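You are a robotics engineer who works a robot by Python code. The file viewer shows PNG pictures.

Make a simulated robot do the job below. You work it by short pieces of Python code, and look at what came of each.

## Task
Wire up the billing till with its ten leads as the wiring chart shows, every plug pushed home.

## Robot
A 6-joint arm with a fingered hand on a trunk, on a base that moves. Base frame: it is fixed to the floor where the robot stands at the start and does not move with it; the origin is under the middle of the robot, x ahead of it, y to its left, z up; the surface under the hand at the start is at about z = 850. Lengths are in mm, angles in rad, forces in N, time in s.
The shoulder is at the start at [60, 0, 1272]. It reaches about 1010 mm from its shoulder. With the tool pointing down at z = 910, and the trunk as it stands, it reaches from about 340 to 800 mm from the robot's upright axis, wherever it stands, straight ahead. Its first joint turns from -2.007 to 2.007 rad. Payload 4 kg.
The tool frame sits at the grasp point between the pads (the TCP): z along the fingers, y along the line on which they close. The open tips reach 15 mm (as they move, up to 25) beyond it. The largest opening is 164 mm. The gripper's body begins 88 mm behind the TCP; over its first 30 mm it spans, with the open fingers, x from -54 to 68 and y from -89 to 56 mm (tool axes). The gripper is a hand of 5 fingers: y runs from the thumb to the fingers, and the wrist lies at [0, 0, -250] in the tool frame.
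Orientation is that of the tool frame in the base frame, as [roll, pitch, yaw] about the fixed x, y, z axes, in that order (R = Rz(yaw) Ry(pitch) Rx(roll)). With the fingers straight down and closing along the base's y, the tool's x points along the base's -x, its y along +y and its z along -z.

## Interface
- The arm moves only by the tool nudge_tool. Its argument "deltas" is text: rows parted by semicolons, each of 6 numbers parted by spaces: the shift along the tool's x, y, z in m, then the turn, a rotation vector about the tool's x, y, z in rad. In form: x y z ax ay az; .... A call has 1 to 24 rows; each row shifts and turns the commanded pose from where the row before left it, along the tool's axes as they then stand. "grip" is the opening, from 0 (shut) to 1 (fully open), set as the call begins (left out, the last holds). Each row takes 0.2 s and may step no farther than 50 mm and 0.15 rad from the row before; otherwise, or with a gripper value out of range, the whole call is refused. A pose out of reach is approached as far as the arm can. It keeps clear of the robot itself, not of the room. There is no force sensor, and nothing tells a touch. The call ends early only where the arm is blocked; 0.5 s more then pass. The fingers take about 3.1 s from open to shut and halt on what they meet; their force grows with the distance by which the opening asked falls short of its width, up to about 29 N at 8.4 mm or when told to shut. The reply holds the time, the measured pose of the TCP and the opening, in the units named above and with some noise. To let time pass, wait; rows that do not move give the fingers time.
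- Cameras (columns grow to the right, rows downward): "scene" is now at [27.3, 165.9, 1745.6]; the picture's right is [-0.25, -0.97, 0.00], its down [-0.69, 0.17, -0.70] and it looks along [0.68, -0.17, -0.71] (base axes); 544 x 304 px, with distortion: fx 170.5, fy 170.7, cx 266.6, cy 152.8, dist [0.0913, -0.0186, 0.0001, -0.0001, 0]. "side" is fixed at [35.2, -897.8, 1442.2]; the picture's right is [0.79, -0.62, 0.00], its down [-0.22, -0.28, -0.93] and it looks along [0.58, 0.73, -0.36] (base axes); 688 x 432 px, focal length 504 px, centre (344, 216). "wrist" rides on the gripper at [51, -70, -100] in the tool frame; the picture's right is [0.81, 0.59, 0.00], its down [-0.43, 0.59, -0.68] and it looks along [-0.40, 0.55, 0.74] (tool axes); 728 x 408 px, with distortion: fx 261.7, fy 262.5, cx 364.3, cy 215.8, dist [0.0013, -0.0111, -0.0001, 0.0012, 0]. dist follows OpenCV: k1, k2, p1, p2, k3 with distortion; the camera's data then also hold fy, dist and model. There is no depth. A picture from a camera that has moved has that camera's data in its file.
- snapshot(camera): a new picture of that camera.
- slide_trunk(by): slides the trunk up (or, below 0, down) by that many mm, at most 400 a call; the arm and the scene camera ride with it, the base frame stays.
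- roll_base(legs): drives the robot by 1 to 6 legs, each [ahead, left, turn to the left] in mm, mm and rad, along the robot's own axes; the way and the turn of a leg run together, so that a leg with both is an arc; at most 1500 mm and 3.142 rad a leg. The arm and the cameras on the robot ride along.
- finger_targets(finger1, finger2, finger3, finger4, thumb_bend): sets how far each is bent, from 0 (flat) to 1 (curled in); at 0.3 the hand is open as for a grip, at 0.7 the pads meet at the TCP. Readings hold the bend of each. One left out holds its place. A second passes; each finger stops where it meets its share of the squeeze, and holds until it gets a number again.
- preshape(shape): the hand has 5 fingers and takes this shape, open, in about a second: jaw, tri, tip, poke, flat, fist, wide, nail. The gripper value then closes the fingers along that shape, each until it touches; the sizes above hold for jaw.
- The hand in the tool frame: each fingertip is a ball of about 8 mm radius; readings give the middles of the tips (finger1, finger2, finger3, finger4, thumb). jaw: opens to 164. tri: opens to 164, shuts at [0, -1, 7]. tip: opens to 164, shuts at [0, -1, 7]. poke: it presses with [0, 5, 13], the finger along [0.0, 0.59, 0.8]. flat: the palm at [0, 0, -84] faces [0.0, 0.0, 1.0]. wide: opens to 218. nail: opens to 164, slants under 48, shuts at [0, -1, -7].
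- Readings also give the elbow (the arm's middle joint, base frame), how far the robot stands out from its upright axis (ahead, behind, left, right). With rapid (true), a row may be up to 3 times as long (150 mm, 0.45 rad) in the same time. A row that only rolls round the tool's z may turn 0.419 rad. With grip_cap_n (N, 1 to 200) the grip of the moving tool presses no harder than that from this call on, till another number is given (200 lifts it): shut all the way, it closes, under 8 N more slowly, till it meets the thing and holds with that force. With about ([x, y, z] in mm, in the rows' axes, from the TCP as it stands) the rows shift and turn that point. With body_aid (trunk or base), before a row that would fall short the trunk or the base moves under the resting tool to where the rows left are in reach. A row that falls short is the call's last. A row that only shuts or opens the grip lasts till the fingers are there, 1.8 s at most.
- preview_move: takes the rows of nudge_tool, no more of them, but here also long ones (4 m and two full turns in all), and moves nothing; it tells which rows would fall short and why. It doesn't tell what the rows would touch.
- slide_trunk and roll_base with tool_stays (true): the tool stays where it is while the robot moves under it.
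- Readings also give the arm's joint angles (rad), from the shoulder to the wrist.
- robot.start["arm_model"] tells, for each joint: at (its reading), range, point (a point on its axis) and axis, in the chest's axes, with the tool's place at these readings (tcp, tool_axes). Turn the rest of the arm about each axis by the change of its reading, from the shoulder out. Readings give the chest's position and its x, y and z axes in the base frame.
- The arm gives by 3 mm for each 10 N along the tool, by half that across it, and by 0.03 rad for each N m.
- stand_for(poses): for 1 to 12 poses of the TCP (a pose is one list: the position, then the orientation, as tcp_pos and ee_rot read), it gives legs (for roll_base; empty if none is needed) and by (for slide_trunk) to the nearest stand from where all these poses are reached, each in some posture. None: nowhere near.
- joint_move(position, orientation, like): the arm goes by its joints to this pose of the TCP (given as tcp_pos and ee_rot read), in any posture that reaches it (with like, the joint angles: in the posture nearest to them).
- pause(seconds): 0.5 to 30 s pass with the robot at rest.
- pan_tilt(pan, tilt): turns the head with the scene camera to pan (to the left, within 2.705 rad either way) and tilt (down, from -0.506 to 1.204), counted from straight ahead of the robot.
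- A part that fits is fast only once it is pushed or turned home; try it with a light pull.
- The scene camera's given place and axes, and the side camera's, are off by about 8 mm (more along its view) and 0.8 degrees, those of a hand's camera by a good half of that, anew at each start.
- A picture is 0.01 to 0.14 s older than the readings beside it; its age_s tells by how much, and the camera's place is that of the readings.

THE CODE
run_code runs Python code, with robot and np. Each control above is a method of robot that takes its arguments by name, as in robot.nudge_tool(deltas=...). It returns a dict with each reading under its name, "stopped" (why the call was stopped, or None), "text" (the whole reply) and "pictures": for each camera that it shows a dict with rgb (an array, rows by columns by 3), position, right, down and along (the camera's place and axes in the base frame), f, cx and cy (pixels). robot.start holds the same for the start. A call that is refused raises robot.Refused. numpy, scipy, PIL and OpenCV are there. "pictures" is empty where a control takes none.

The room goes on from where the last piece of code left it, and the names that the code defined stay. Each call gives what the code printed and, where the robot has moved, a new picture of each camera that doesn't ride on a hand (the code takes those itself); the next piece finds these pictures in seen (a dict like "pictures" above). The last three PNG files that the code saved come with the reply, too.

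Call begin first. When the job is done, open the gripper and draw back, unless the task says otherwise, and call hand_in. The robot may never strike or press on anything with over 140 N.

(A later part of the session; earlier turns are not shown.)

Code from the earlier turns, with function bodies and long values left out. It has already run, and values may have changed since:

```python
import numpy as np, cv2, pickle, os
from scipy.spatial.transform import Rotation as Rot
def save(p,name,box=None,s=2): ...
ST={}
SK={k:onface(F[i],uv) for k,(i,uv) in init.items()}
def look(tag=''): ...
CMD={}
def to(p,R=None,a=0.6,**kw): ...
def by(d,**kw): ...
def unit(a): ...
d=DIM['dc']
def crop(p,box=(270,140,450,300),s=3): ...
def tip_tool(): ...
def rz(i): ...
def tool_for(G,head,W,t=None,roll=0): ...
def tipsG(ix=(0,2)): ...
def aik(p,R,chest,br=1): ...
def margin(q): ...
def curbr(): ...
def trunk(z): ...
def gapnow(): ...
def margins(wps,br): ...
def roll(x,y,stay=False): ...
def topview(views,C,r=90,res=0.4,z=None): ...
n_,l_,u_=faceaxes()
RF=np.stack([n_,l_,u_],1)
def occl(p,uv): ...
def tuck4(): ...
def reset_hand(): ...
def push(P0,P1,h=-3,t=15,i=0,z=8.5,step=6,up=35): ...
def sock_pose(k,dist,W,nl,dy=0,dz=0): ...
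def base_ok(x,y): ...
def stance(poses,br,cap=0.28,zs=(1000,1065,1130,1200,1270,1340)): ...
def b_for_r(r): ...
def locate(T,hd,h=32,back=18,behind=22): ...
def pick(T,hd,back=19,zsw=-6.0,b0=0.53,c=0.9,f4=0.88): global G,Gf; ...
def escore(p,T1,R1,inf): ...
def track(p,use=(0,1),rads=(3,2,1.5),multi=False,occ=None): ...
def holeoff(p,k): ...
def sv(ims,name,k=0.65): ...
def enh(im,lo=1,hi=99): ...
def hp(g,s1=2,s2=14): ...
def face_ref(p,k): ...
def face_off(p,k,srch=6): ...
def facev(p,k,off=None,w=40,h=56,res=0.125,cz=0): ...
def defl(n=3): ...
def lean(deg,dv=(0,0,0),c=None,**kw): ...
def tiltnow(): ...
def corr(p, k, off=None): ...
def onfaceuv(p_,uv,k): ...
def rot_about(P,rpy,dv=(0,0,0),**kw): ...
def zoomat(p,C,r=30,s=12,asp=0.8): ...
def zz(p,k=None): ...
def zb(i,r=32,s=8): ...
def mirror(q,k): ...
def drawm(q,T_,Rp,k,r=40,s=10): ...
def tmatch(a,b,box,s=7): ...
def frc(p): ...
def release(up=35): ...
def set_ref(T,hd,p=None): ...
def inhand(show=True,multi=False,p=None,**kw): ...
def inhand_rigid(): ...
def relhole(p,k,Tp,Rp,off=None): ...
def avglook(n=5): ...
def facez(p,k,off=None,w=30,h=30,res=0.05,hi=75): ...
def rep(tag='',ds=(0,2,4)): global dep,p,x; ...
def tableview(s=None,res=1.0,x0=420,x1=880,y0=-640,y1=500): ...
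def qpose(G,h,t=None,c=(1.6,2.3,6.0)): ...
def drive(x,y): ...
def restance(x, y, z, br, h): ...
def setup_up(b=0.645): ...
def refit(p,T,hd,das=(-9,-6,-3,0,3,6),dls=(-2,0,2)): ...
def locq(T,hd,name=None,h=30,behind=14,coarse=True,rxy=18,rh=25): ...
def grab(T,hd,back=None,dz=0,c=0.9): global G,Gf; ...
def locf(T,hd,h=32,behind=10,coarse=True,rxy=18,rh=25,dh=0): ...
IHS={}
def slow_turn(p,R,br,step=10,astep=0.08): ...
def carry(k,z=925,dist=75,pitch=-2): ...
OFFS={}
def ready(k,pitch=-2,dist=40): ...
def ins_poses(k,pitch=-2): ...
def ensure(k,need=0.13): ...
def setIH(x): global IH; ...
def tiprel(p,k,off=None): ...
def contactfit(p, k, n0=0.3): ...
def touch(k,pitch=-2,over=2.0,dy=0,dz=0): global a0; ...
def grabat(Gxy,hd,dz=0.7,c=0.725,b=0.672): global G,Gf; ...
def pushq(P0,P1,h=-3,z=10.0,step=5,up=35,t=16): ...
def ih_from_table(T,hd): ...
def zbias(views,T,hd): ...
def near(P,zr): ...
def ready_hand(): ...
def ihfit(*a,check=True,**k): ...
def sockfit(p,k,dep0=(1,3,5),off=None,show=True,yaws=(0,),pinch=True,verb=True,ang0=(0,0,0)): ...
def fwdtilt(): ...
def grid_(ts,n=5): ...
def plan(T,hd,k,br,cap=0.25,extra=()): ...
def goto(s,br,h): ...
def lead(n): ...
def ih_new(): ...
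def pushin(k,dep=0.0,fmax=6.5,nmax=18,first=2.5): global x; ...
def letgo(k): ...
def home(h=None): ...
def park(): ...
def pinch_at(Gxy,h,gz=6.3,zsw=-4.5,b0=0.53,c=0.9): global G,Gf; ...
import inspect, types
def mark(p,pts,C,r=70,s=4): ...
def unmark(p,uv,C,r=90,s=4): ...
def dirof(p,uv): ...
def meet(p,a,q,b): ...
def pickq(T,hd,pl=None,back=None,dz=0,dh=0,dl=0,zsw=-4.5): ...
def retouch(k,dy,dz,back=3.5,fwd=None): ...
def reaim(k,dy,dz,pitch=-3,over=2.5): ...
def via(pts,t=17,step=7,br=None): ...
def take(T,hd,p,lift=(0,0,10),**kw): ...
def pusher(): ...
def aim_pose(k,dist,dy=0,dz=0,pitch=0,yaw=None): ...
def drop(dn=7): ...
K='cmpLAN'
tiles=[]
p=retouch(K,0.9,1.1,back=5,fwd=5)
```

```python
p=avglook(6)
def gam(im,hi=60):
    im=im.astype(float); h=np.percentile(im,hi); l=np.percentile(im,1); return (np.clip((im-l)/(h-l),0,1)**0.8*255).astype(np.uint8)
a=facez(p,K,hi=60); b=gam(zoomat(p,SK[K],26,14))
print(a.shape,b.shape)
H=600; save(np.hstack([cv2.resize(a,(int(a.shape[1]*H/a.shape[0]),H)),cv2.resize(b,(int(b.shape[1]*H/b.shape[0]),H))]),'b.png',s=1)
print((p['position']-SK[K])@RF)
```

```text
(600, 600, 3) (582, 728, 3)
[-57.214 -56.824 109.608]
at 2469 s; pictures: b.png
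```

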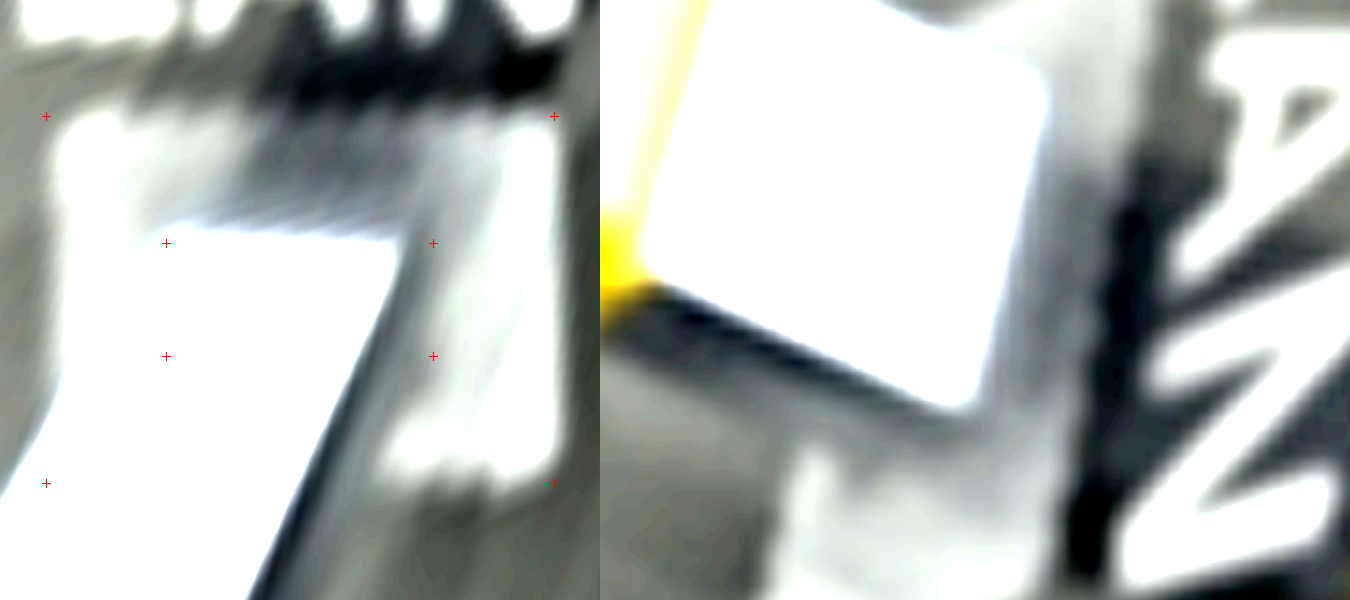

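```python
tiles=[]
p=retouch(K,0.0,-1.8,back=5,fwd=5); x=sockfit(p,K,dep0=(0.5,2,3.5)); print(); save(tiles[-1],'c.png',s=2)
```

```text
ih [35.5  1.1 -3. ] [7.9 4.2 0.5] n 145 0.24 sc 88 tip [-24.1 -34.2  13.1] gap 16.8
 off [-2.8  1.  -1.7]
  face off [ 1.5 -1. ] 0.88
ih [35.7  1.4 -3.3] [5.6 6.2 0.2] n 143 0.22 sc 88 tip [-23.8 -33.7  15. ] gap 16.8
 touch [ 1.4  1.3 -3.8] on face [ 0.3  0.2 -1.6] defl [-1.7  1.4 -0.2] fingers [-0.3 -0.7 -0.1  0. ]
  face off [ 1.5 -1.5] 0.89
  dep 1.0 yz [-0.3 -0.3] rpy [-0.7 -5.5 -3.3] sc 64 pinch [-35.5  -1.2   4.6]
at 2472 s; pictures: scene, side, b.png, c.png
```

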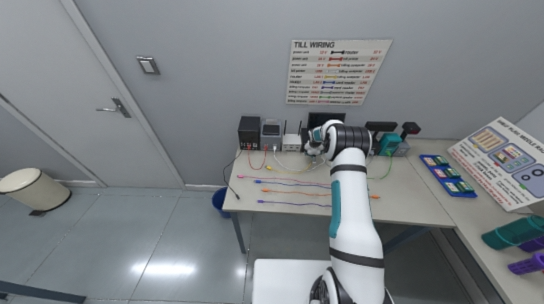

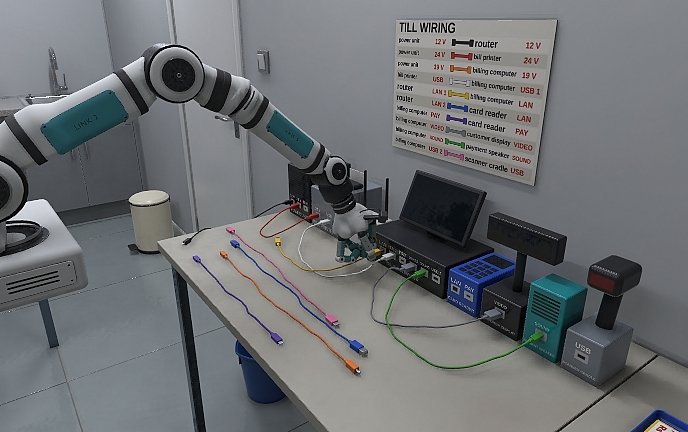

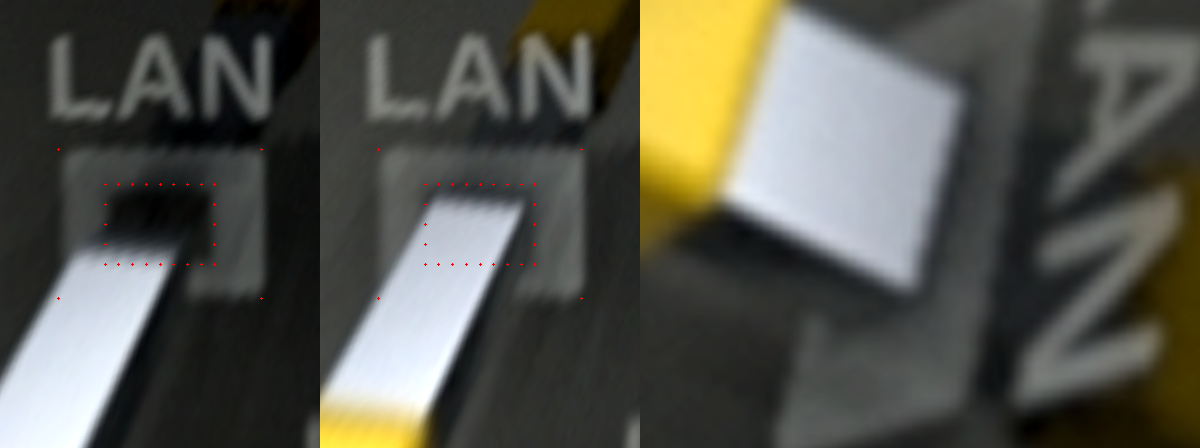

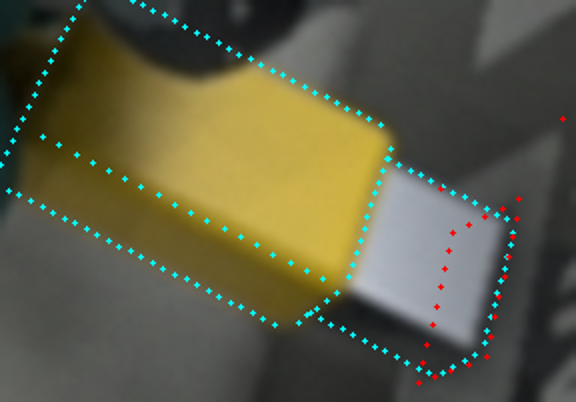

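```python
tiles=[]
ok=pushin(K,dep=1.0,first=1.5,nmax=20); print(ok,fwdtilt(),defl()); save(grid_([cv2.resize(enh(t),None,fx=1.2,fy=1.2) for t in tiles[-8:]],4),'c.png',s=1)
if ok: p=letgo(K)
```

```text
d1.8 f1.6 r0 p-6 y-4 s61 g18 | d3.5 f1.0 r-1 p-5 y-1 s62 g18 | d5.7 f1.3 r1 p-1 y1 s65 g18 | d6.1 f2.4 r1 p-1 y1 s61 g17 | d6.6 f3.1 r1 p-1 y1 s63 g18 | d7.2 f3.9 r2 p-2 y1 s61 g18 | d7.9 f4.2 r2 p-1 y1 s56 g18 | d11.3 f3.2 r2 p-2 y0 s56 g18 | d12.1 f3.5 r2 p-1 y0 s50 g18 | d12.3 f5.2 r1 p-2 y0 s48 g18 | d11.9 f6.8 r1 p-1 y0 s53 g18
True 23.970663323396913 (array([-6.8,  0.8, -2.3]), array([ 0.29,  0.57, -0.08]))
  dep 12.0 yz [ 0.1 -0. ] rpy [ 0.7 -0.2 -0.5] sc 86 pinch 
gap to face ('yellow', 0.0)
at 2488 s; pictures: scene, side, c.png, z.png
```

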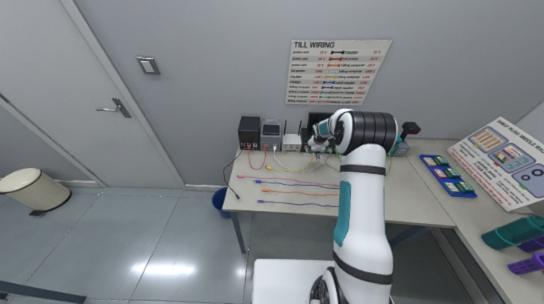

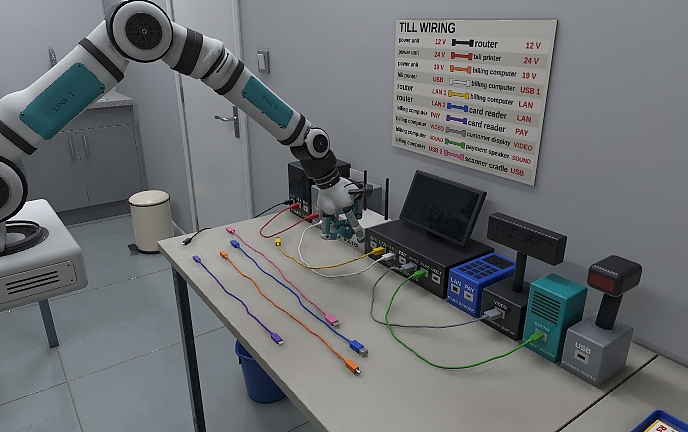

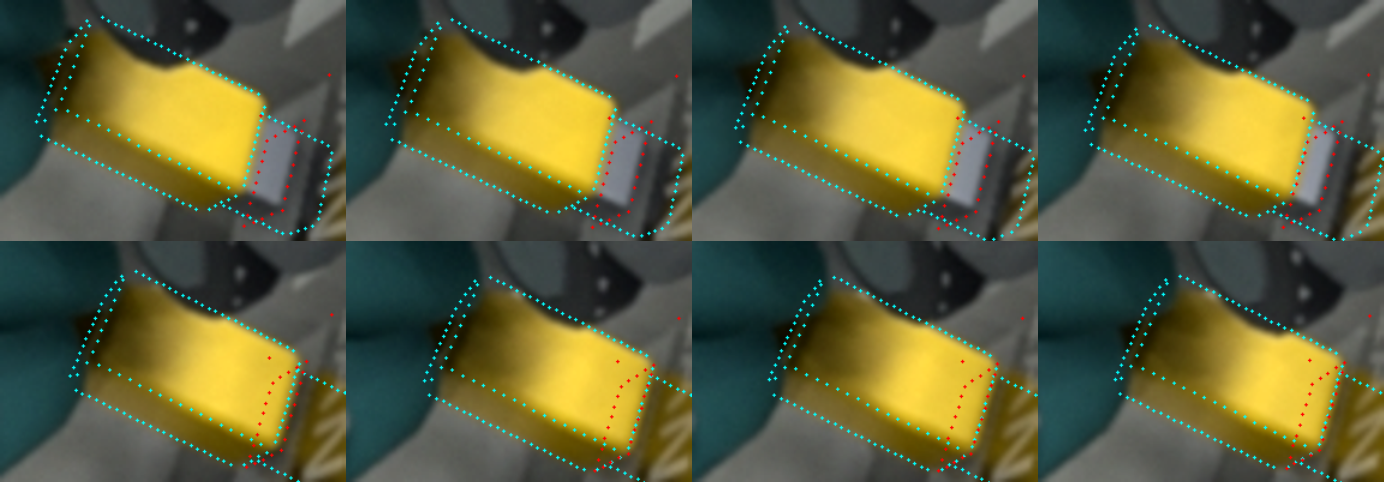

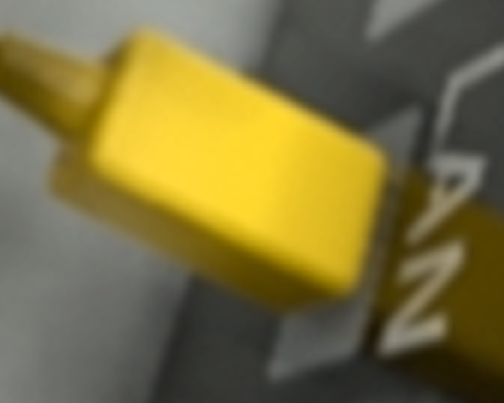

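```python
tiles=[]; park(); K='rtrL1'; tv=tableview(res=0.75); save(tv,'b.png',s=1)
T=np.array([697,268,857.]); hd=70
s2=plan(T,hd,K,2); goto(s2,2,70)
T,hd,p=locf(T,hd,h=45,dh=0,rxy=28,rh=35); print(ST['joint angles'])
save(np.hstack([cv2.resize(tiles[0],(572,400)),topview([p],T-30*unit(hd),r=70,res=0.35)]),'c.png',s=1)
```

```text
f4 (-14.6, 0.0, -19.3) [0.75, 0.76, 0.75, 0.86, 1.0]
stance (0.07, 120, 600, 1200.2)
base [118.3, 599.5, -0.003]
[655.4, 601.5, 1060.7] [0.12, 0.251, 0.0, 2.016, 0.323, 0.85, 2.215]
sil 0.89 [704.2 256.9 857.4] 59
fit [703.7 257.1 857.3] 59.5 143 0.23
[0.724, 0.956, 0.0, 1.312, 0.307, 0.997, 1.639]
at 2518 s; pictures: scene, side, b.png, c.png
```

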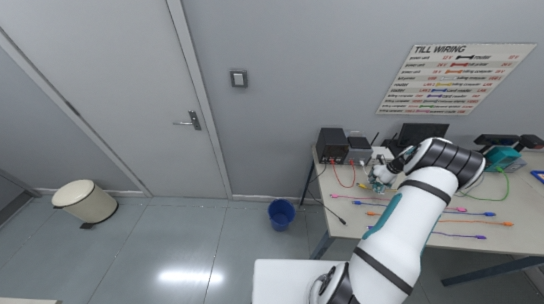

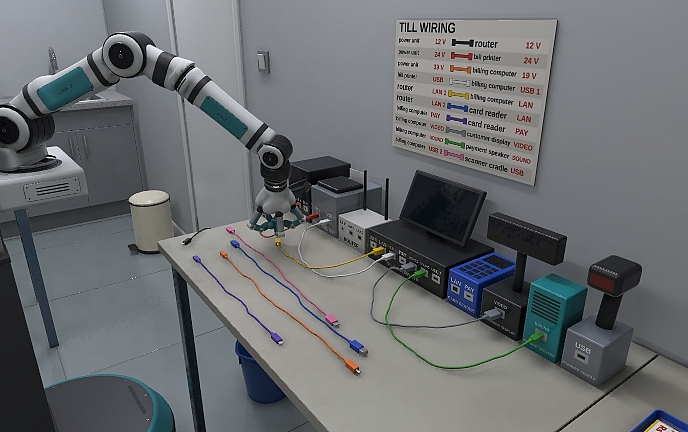

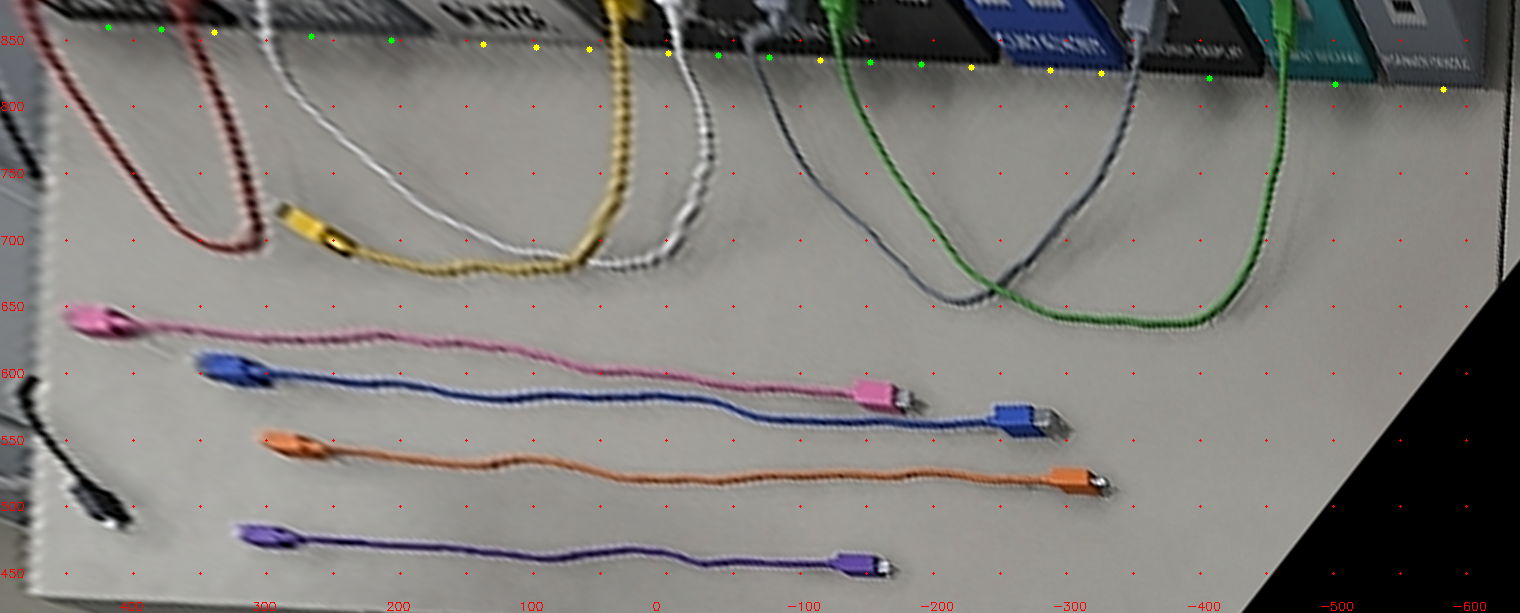

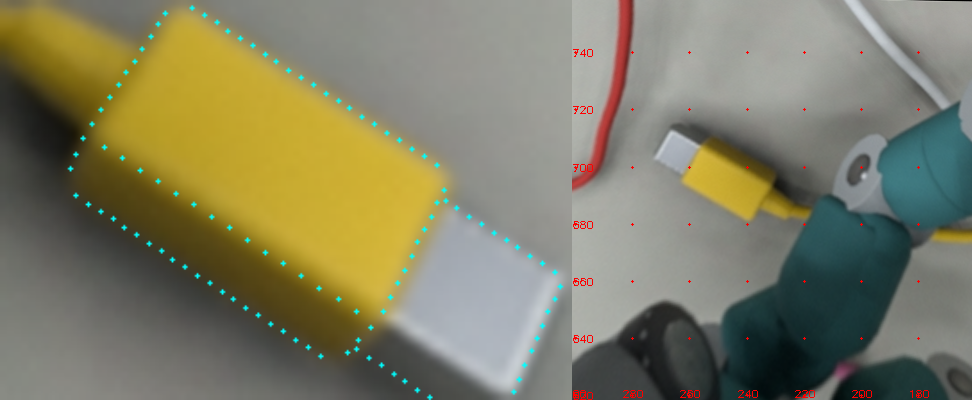

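```python
def take(T,hd,p,lift=(0,0,10),**kw):
    pickq(T,hd,p,**kw); g=gapnow(); t=np.array(tipsG()); r=[rz(0)[0],rz(2)[0]]
    good=14.3<g<19.8 and abs(r[0]-r[1])<5.2 and abs(t[0,2]-t[1,2])<4.2 and t[:,2].mean()<3.1
    if not good: print('BAD GRASP'); tiles.append(cv2.resize(crop(look()),(320,224))); return False
    by(list(lift),step=3,a=0); ih_new(); return IHS['last']>45 and np.abs(np.degrees(IHS['x'][3:])).max()<14
tiles=[]
ok=take(T,hd,p,back=d['L']+6.5,dz=1.0,zsw=-7.5); print(ok)
if ok:
    via([(685,222,900,58),(690,185,930,35),(715,125,935,12),(740,100,930,3)],step=7,br=2); ihfit(); ROLL=-2; print(margins(ins_poses(K),2))
save(grid_(tiles),'c.png',s=2)
```

```text
ez 1.7 start [[-6.8, -24.9, 2.5], [-6.3, 27.4, 1.1]] shut [[2.1, -8.7, 4.7], [0.9, 7.0, 3.5]] r,z (8.3, -7.4) (7.1, -6.5) gap 15.8 ez 1.6
BAD GRASP
False
at 2525 s; pictures: scene, side, c.png
```

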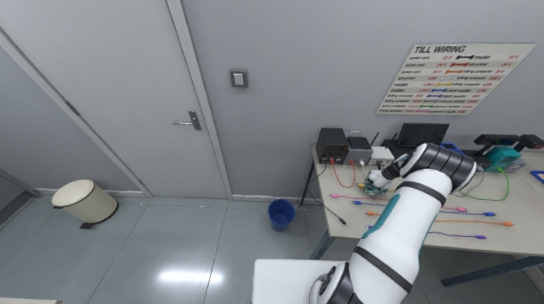

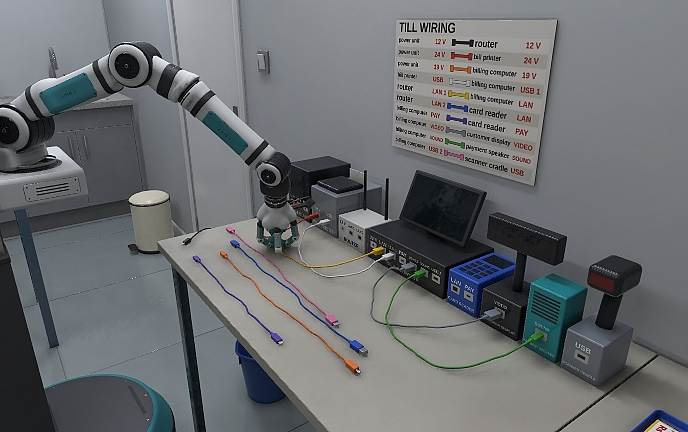

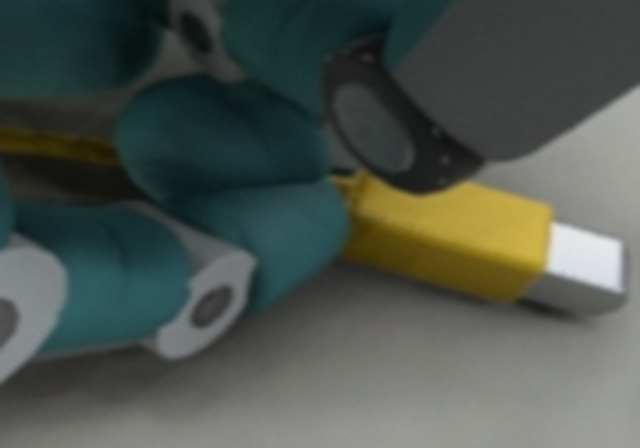

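```python
tiles=[]
by([0,0,8],step=3,a=0); ih_new(); print(rz(0),rz(2)); p=look(); tiles.append(cv2.resize(crop(p),(252,224)))
save(np.hstack(tiles),'c.png',s=2)
```

```text
ih [35.7  0.3 -3.6] [-6.1  2.6  5.6] n 146 0.24 sc 94 tip [-28.3 -32.6  11.6] gap 15.8
(8.3, -2.7, -7.4) (7.1, 0.7, -6.5)
at 2526 s; pictures: scene, side, c.png
```

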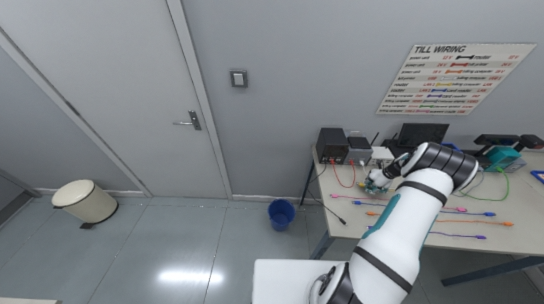

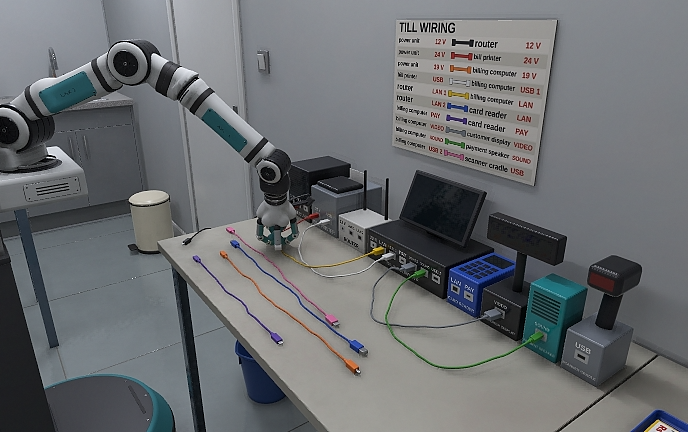

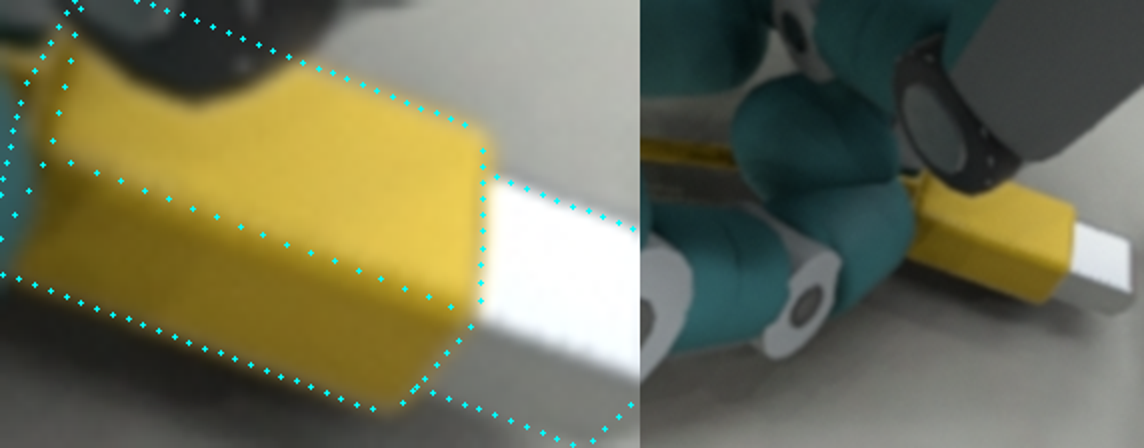

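```python
tiles=[]
via([(685,222,900,56),(690,185,930,35),(715,125,935,12),(738,100,930,5)],step=7,br=2); ihfit(); ROLL=-1; print(margins(ins_poses(K),2))
for YAW in (0,2.5,5): print(YAW,stance(ins_poses(K)+[(CMD['p'],CMD['R'])],2,cap=0.22))
YAW=0
save(grid_(tiles),'c.png',s=2)
```

```text
via ok, gap 15.8
ih [35.9  0.9 -3.6] [-5.5  2.1  5. ] n 144 0.24 sc 93 tip [-28.6 -32.8  11.4] gap 15.8
[0.17, 0.1, -0.09, 0.03]
0 (-0.03, 120, 575, 1200.1)
2.5 (0.05, 120, 350, 1340)
5 (0.09, 118.3, 350, 1340)
at 2532 s; pictures: scene, side, c.png
```

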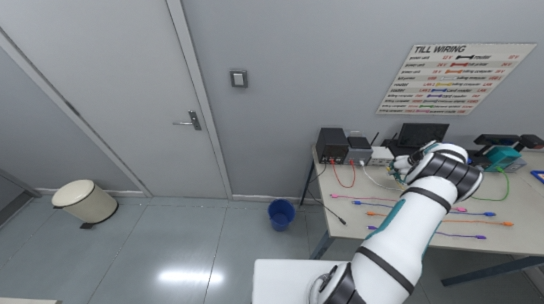

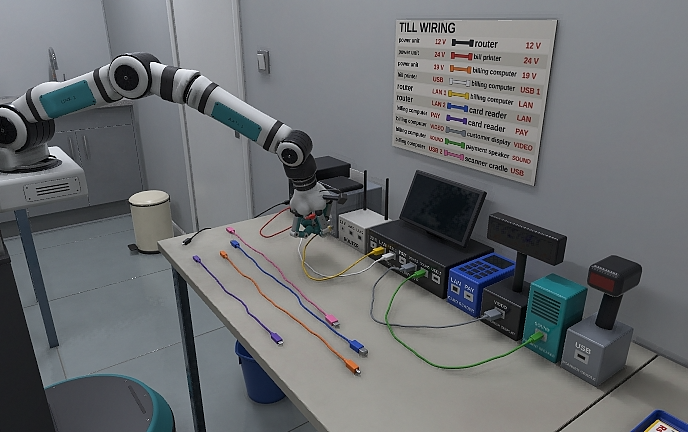

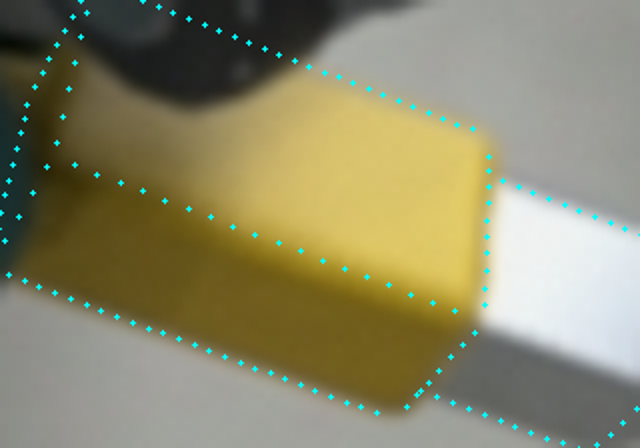

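```python
def leaned(P_,R_,t):
    tt=tip_tool(); c=(tt[0]+tt[2])/2; Q=Rot.from_rotvec(-np.radians(max(0,t-np.degrees(np.arcsin(R_[:,2]@n_))))*l_).as_matrix(); R=Q@R_; return P_+R_@c-R@c,R
for b in [(120,600,1200),(120,550,1200),(120,500,1200),(120,500,1270),(120,450,1270),(120,400,1340),(130,350,1340)]:
    out=[]
    for ps in [aim_pose(K,40,0,0,-2),aim_pose(K,-4,0,0,-2),leaned(*aim_pose(K,-20,0,0,-2),25)]:
        q=aik(*ps,np.array([b[0]+2.5,b[1]+1.5,b[2]]),2); out.append(None if q is None else (q[[2,4,5]].round(2).tolist(),round(float(margin(q)),2)))
    print(b,base_ok(b[0],b[1]),out)
```

```text
(120, 600, 1200) True [([0.94, 0.84, 2.89], 0.11), ([0.64, 0.96, 3.0], 0.0), ([0.66, 0.89, 2.93], 0.07)]
(120, 550, 1200) False [([1.16, 0.72, 2.89], 0.11), ([0.95, 0.81, 2.99], 0.01), ([0.96, 0.74, 2.9], 0.1)]
(120, 500, 1200) False [([1.34, 0.63, 2.9], 0.1), ([1.15, 0.7, 3.0], -0.0), ([1.16, 0.63, 2.89], 0.11)]
(120, 500, 1270) False [([1.28, 0.56, 2.83], 0.17), ([1.08, 0.64, 2.96], 0.04), ([1.09, 0.58, 2.83], 0.17)]
(120, 450, 1270) False [([1.42, 0.47, 2.83], 0.17), ([1.24, 0.54, 2.97], 0.03), ([1.25, 0.48, 2.82], 0.18)]
(120, 400, 1340) False [([1.45, 0.34, 2.72], 0.14), ([1.28, 0.41, 2.92], 0.08), ([1.28, 0.36, 2.7], 0.16)]
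(130, 350, 1340) False [([1.59, 0.26, 2.6], 0.04), ([1.43, 0.32, 2.88], 0.12), ([1.43, 0.27, 2.57], 0.06)]
[('at', [-0.24644, 0.07732, 0.0, 1.83923, 0.0, 1.22505, -1.32453]), ('range', [[-1.95477, 1.95477], [-0.31416, 2.70526], [0.0, 0.0], [0.03491, 2.56563], [-2.86234, 2.86234], [-1.41372, 1.41372], [-3.00197, 3.00197]]), ('point', [[58.9, -1.4, -99.6], [58.8, -1.5, 0.4], [66.6, 0.4, 105.9], [122.6, 14.2, 349.2], [253.4, 47.2, 342.1], [504.3, 110.4, 249.3], [504.4, 110.4, 179.3]]), ('axis', [[0.001, 0.0012, -1.0], [-0.2439, 0.9698, 0.0009], [0.0, 0.0, 0.0], [-0.2439, 0.9698, 0.0009], [0.9127, 0.2299, -0.3377], [-0.2439, 0.9698, 0.0009], [0.001, 0.0012, -1.0]]), ('slides', [False, False, False, False, False, False, False]), ('tcp', [504.5, 110.7, -0.7]), ('tool_axes', [[-1.0, -0.0002, -0.001], [-0.0002, 1.0, 0.0012], [0.001, 0.0012, -1.0]])]
at 2532 s; pictures: none, as the robot has not moved
```

```python
def finestand(k,br,xs,ys,zs,pitch=-2,extra=()):
    ps=[aim_pose(k,40,0,0,pitch),aim_pose(k,-3,0,0,pitch),leaned(*aim_pose(k,-d['nl']-8,0,0,pitch),24)]+list(extra); res_=[]
    for x in xs:
        for y in ys:
            if not base_ok(x,y): continue
            for z in zs:
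                m=9
                for P_,R_ in ps:
                    m=min(m,margin(aik(P_,R_,np.array([x+2.5,y+1.5,z]),br)))
                    if m<0: break
                res_.append((round(float(m),2),x,y,z))
    return sorted(res_)[::-1][:5]
for YAW in (0,3):
    print(YAW,finestand(K,2,(100,105,110,115,120,130,140,150),range(275,650,25),(1200,1270,1305,1340,1380)))
```

```text
0 [(0.08, 115, 375, 1380), (0.07, 110, 400, 1380), (0.07, 110, 375, 1380), (0.06, 120, 350, 1340), (0.06, 115, 375, 1340)]
3 [(0.13, 115, 375, 1340), (0.13, 110, 400, 1380), (0.12, 110, 375, 1380), (0.11, 115, 375, 1380), (0.11, 110, 400, 1340)]
at 2532 s; pictures: none, as the robot has not moved
```

```python
YAW=3; tiles=[]
roll(98,520,stay=True); trunk(1345); roll(100,430,stay=True); roll(113,376,stay=True)
print(margins(ins_poses(K),2))
carry(K,z=925,dist=50); p=ready(K); p=touch(K,over=2.0,dy=1.0,dz=-2.3); x=sockfit(p,K,dep0=(0.5,2,3.5)); print(); print(ST['joint angles'])
save(grid_([cv2.resize(enh(t),(320,224)) for t in tiles]),'c.png',s=1)
```

```text
base [98.4, 520.2, -0.002] tcp [739.5, 99.2, 922.7] q [0.695, 0.972, 0.0, 1.22, 0.305, 0.763, 2.777] []
chest [  99.2  519.  1342.8] []
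base [100.7, 431.6, -0.002] tcp [740.4, 101.6, 922.4] q [0.585, 1.115, 0.0, 1.377, 0.435, 0.452, 2.716] []
base [111.2, 374.1, 0.004] tcp [738.3, 99.6, 922.6] q [0.518, 1.042, 0.0, 1.548, 0.511, 0.351, 2.69] []
[0.11, 0.14, 0.03, 0.18]
carried, gap 15.8 q [0.531, 1.068, 0.0, 1.529, 0.723, 0.347, 2.672]
ih [35.9  1.  -3.8] [-5.6  0.5  4.5] n 146 0.24 sc 95 tip [-28.5 -33.4  10.4] gap 15.8
margins [0.17, -0.01, 0.18] fwd tilt 18.3
Traceback (most recent call last):
  File "code282", line 4, in <module>
    carry(K,z=925,dist=50); p=ready(K); p=touch(K,over=2.0,dy=1.0,dz=-2.3); x=sockfit(p,K,dep0=(0.5,2,3.5)); print(); print(ST['joint angles'])
                              ~~~~~^^^
  File "code149", line 16, in ready
    Q=Rot.from_rotvec(-np.radians(max(0,24-np.degrees(np.arcsin(R_[:,2]@n_))))*l_).as_matrix(); ps.append((P_,Q@R_)); m=margins(ps,curbr()); print('margins',m,'fwd tilt',round(np.degrees(np.arcsin(R_[:,2]@n_)),1)); assert min(m[:2])>0.02
                                                                                                                                                                                                                              ^^^^^^^^^^^^^^^
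AssertionError
at 2545 s; pictures: scene, side
```

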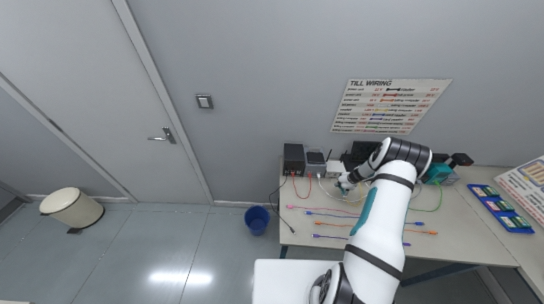

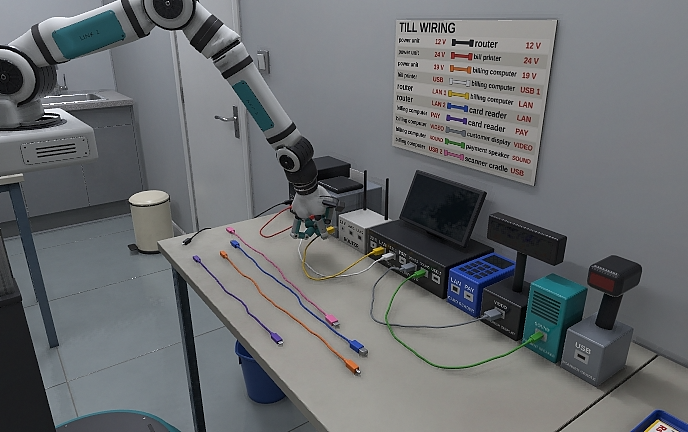

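```python
def ins_poses(k,pitch=-2):
    return [aim_pose(k,60,0,22,pitch=pitch),aim_pose(k,40,0,2,pitch=pitch),aim_pose(k,-4,0,0,pitch=pitch),leaned(*aim_pose(k,-d['nl']-8,0,0,pitch=pitch),24)]
def ready(k,pitch=-2,dist=40):
    p,Tp,Rp=ihfit(); ps=ins_poses(k,pitch)[1:]; m=margins(ps,curbr()); print('margins',m,'fwd tilt',round(np.degrees(np.arcsin(ps[1][1][:,2]@n_)),1)); assert min(m)>0.02
    to(*ps[0],step=6,a=0.7); p,Tp,Rp=ihfit(); off,sc=face_ref(p,k); OFFS[k]=off; print('hole',off,sc); tiles.append(cv2.resize(facev(p,k,off=off),None,fx=0.5,fy=0.5)); return p
tiles=[]
p=ready(K); p=touch(K,over=2.0,dy=1.0,dz=-2.0); x=sockfit(p,K,dep0=(0.5,2,3.5)); print(); print(ST['joint angles'])
save(grid_([cv2.resize(enh(t),(320,224)) for t in tiles]),'c.png',s=1)
```

```text
ih [35.8  1.  -3.8] [-6.1  0.4  4.4] n 145 0.24 sc 94 tip [-28.5 -33.4  10.3] gap 15.8
margins [0.19, 0.05, 0.19] fwd tilt 18.1
ih [35.9  1.  -3.7] [-6.7  1.   4.7] n 144 0.23 sc 95 tip [-28.6 -33.3  10.6] gap 15.8
hole [ 0.    0.25 -0.24] 0.99
ih [35.8  0.8 -3.5] [-6.3  1.2  4.8] n 145 0.24 sc 93 tip [-28.5 -33.3  10.6] gap 15.8
ih [35.8  0.8 -3.6] [-6.3  1.   4.8] n 142 0.25 sc 88 tip [-28.5 -33.3  10.5] gap 15.8
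 at13 [-13.9  -0.1   0. ] (array([ 0.  ,  1.25, -1.  ]), 0.87)
ih [35.8  1.  -3.6] [-6.8  0.7  4.4] n 143 0.22 sc 94 tip [-28.4 -33.5  10.3] gap 15.8
 at5 [-3.4  0.9 -1.1] (array([ 0.  ,  1.5 , -0.75]), 0.88)
  face off [ 1.5  -0.75] 0.88
ih [36.   0.9 -3.6] [-6.3  2.9  5.9] n 147 0.24 sc 93 tip [-29.  -32.3  12. ] gap 15.8
 touch [ 0.5  1.2 -2.2] on face [ 0.3  0.9 -1.8] defl [ 0.  -0.8  1.4] fingers [ 0.1  0.   0.  -0.5]
  face off [-0.    0.25] 0.89
  dep 0.5 yz [-0.2 -0.3] rpy [-1.3 -4.   1.4] sc 69 pinch [-35.7  -1.7   4.7] 
[0.494, 1.222, 0.0, 1.272, 0.539, 0.436, 2.902]
at 2551 s; pictures: scene, side, b.png, c.png
```

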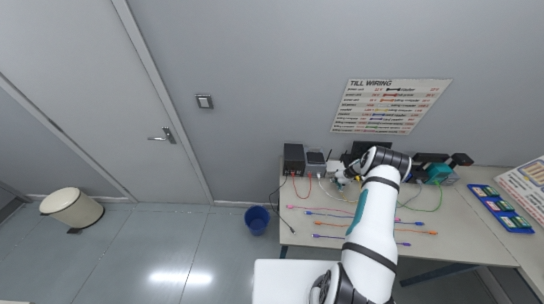

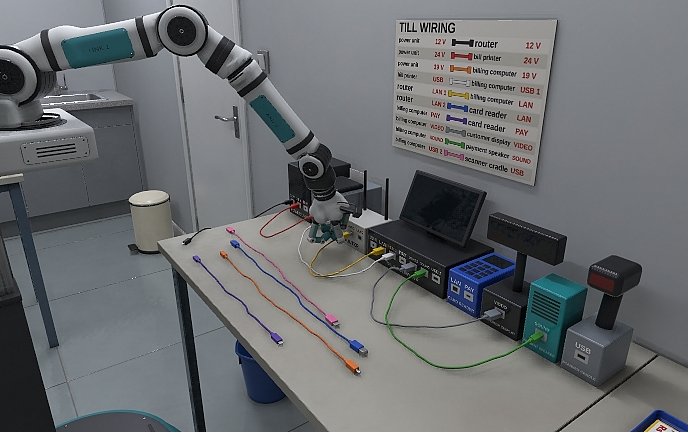

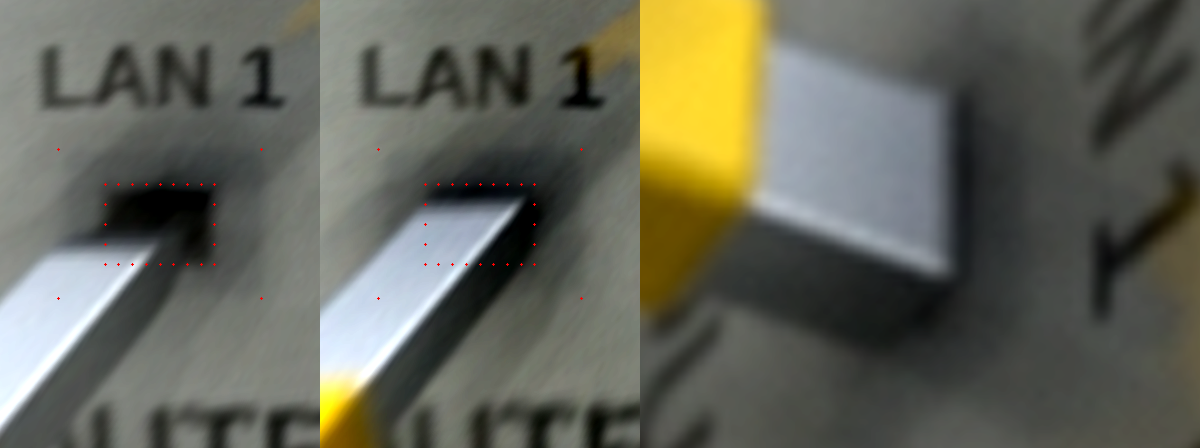

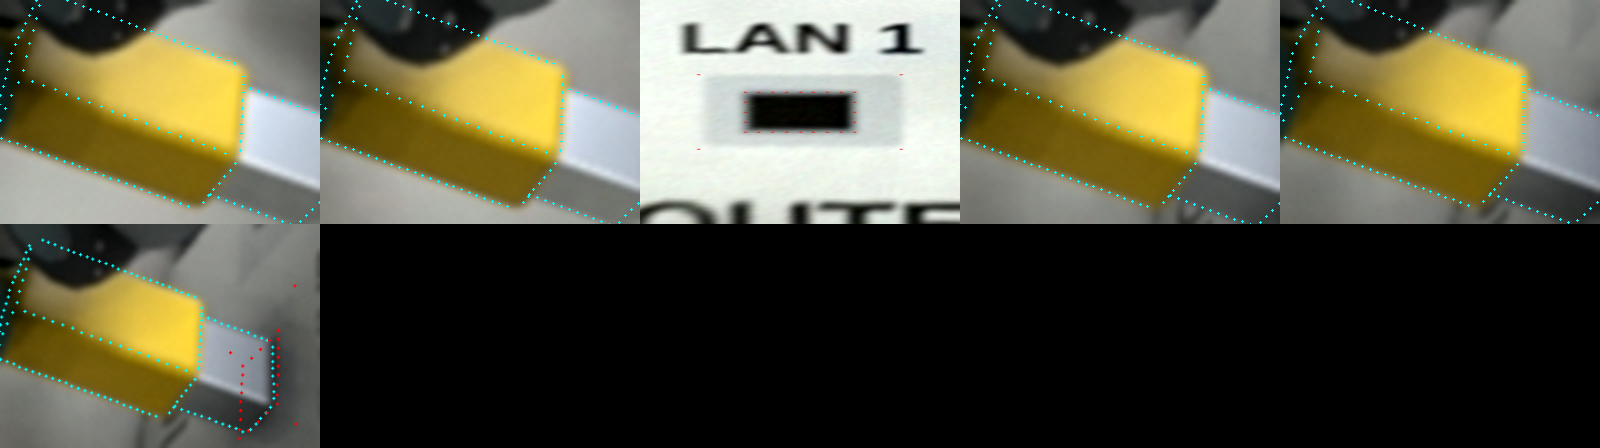

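```python
tiles=[]
lean(2,step=1)
ok=pushin(K,dep=0.55,first=1.8,nmax=20); print(ok,fwdtilt(),defl(),ST['joint angles']); save(grid_([cv2.resize(enh(t),None,fx=1.2,fy=1.2) for t in tiles[-8:]],4),'c.png',s=1)
if ok: p=letgo(K)
```

```text
d1.3 f1.1 r-1 p-5 y2 s64 g16 | d2.5 f1.5 r-1 p-3 y0 s66 g16 | d3.2 f2.8 r0 p-2 y0 s67 g15 | d5.5 f2.0 r1 p1 y1 s67 g15 | d6.3 f2.8 r0 p-1 y0 s62 g16 | d6.8 f3.5 r1 p-1 y-1 s60 g16 | d7.2 f4.1 r-1 p-2 y-1 s66 g18 | d7.6 f4.8 r-1 p-1 y0 s63 g18 | d11.4 f4.4 r-1 p0 y0 s65 g18 | d11.6 f6.0 r-1 p0 y0 s62 g18 | d12.1 f5.4 r-1 p-2 y-1 s57 g16 | d12.0 f6.4 r-1 p-1 y-1 s58 g15
True 23.98623954164703 (array([-6.4,  0. , -1.2]), array([0.11, 0.47, 0.02])) [0.494, 1.227, 0.0, 1.271, 0.716, 0.396, 2.731]
  dep 12.0 yz [ 0. -0.] rpy [ 1.2 -0.4 -1.2] sc 89 pinch 
gap to face ('yellow', 0.0)
at 2568 s; pictures: scene, side, c.png, z.png
```

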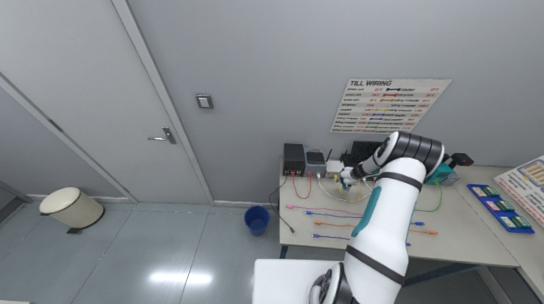

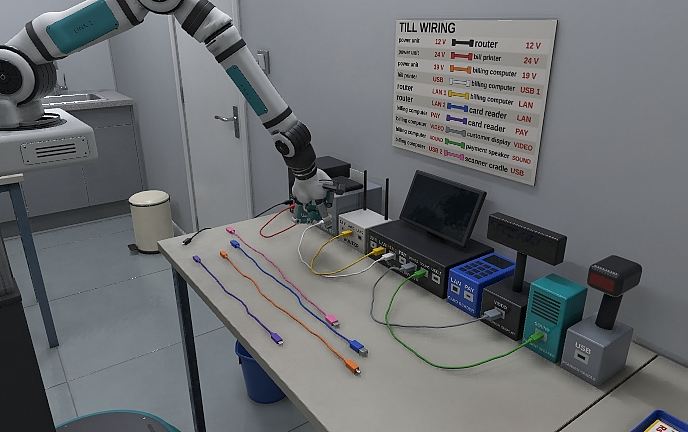

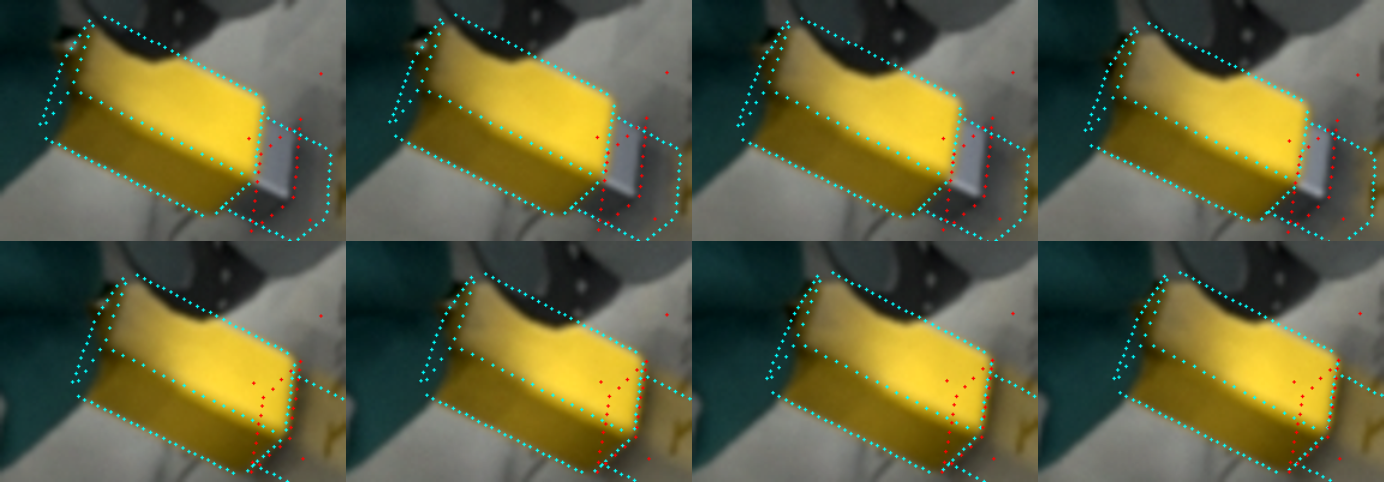

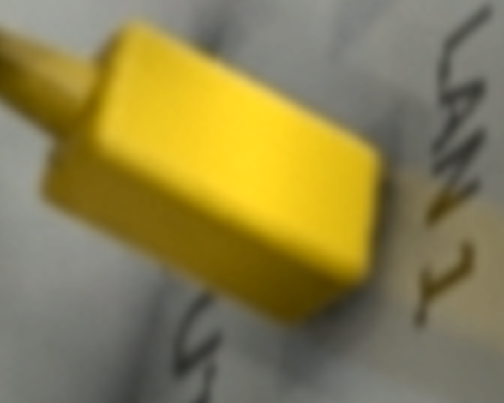

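```python
tiles=[]; YAW=0; ROLL=0; park(); lead('black'); K='rtr12'
T=np.array([490,403,856.]); hd=-138
s1=plan(T,hd,K,1,extra=[tool_for([560,150,1000],-90,7)]); assert s1[0]>0.1; goto(s1,1,-80)
T,hd,p=locf(T,hd,h=45,dh=0,rxy=28,rh=35); print(ST['joint angles'])
save(np.hstack([cv2.resize(tiles[0],(572,400)),topview([p],T-30*unit(hd),r=70,res=0.35)]),'c.png',s=1)
```

```text
f4 (-14.7, 0.9, -18.9) [0.75, 0.76, 0.75, 0.86, 1.0]
stance (0.25, -20, 250, 1270)
chest [ 112.7  376.3 1272.8] []
base [-20.1, 260.4, 0.001]
[521.4, 258.0, 1059.1] [-0.12, 0.414, 0.0, 2.007, -0.363, 0.74, -0.721]
sil -0.08 [486.  410.  856.4] -149
fit [490.6 407.  856.4] -143.3 91 0.32
[-0.382, 0.934, 0.0, 1.597, -0.127, 0.876, 0.379]
at 2598 s; pictures: scene, side, c.png
```

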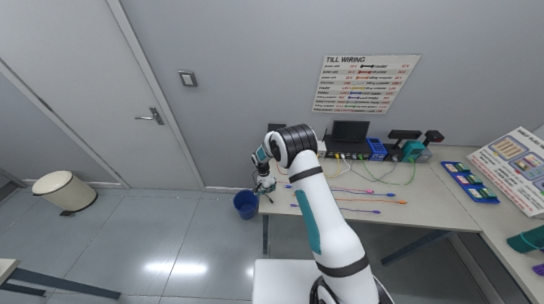

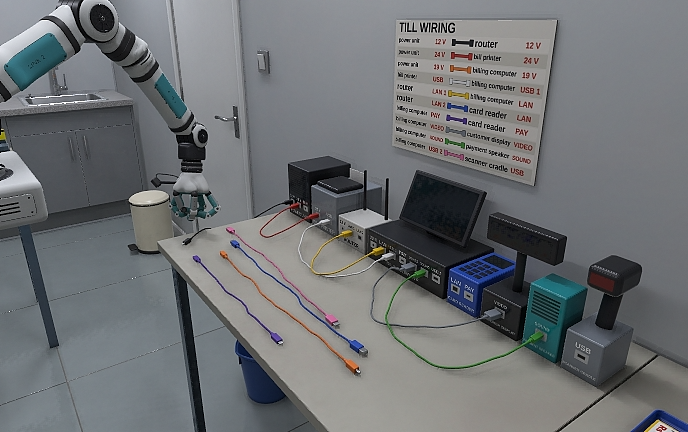

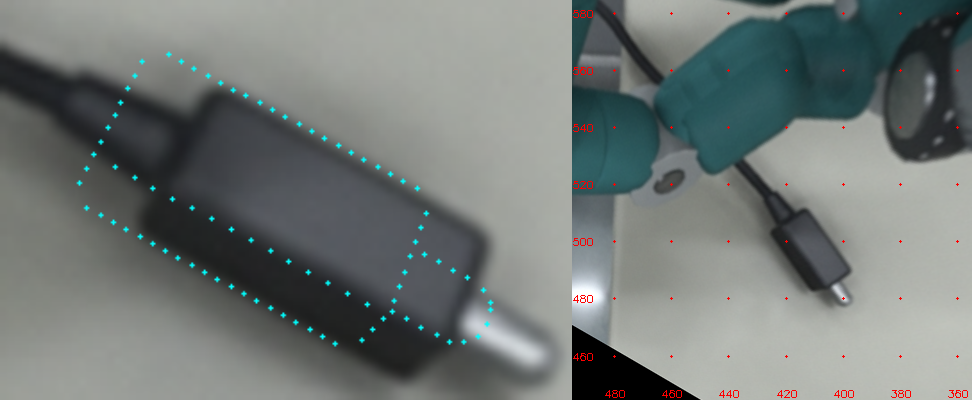

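```python
tiles=[]; T,hd=refit(p,T+7*unit(hd),hd,das=(-2,0,2),dls=(-1,0,1)); assert np.hypot(T[0]-485,T[1]-403)<3.5
ok=take(T,hd,p,back=d['L']+6.5,dz=0.8,zsw=-7.5); print(ok)
if ok:
    via([(520,420,920,-140),(545,370,985,-125),(560,250,1000,-105),(560,160,1000,-90)],step=8,br=1); ihfit()
    via([(650,140,970,-45),(735,138,935,-6)],step=8,br=1); ihfit(); print(margins(ins_poses(K),1))
save(grid_([enh(t) for t in tiles],4),'c.png',s=1)
```

```text
fit [485.8 403.6 856.4] -144.0 110 0.31
 ez 0.5 start [[-4.2, -24.3, 3.1], [-4.3, 25.7, 0.3]] shut [[2.7, -8.9, 2.7], [1.2, 7.4, 2.6]] r,z (8.7, -6.5) (7.8, -6.9) gap 16.4 ez 0.6
ih [35.9  0.4 -3.5] [-3.3 -0.1  7.7] n 111 0.24 sc 71 tip [-28.1 -29.3   8.9] gap 16.4
True
via ok, gap 16.4
ih [35.8  0.6 -3.7] [-1.8 -2.   6.3] n 112 0.23 sc 76 tip [-27.7 -30.1   7.6] gap 16.4
via ok, gap 16.4
ih [36.   0.4 -3.2] [-3.5 -1.7  5.6] n 100 0.22 sc 71 tip [-27.2 -30.8   7.5] gap 16.4
[0.33, 0.35, 0.18, 0.25]
at 2621 s; pictures: scene, side, c.png
```

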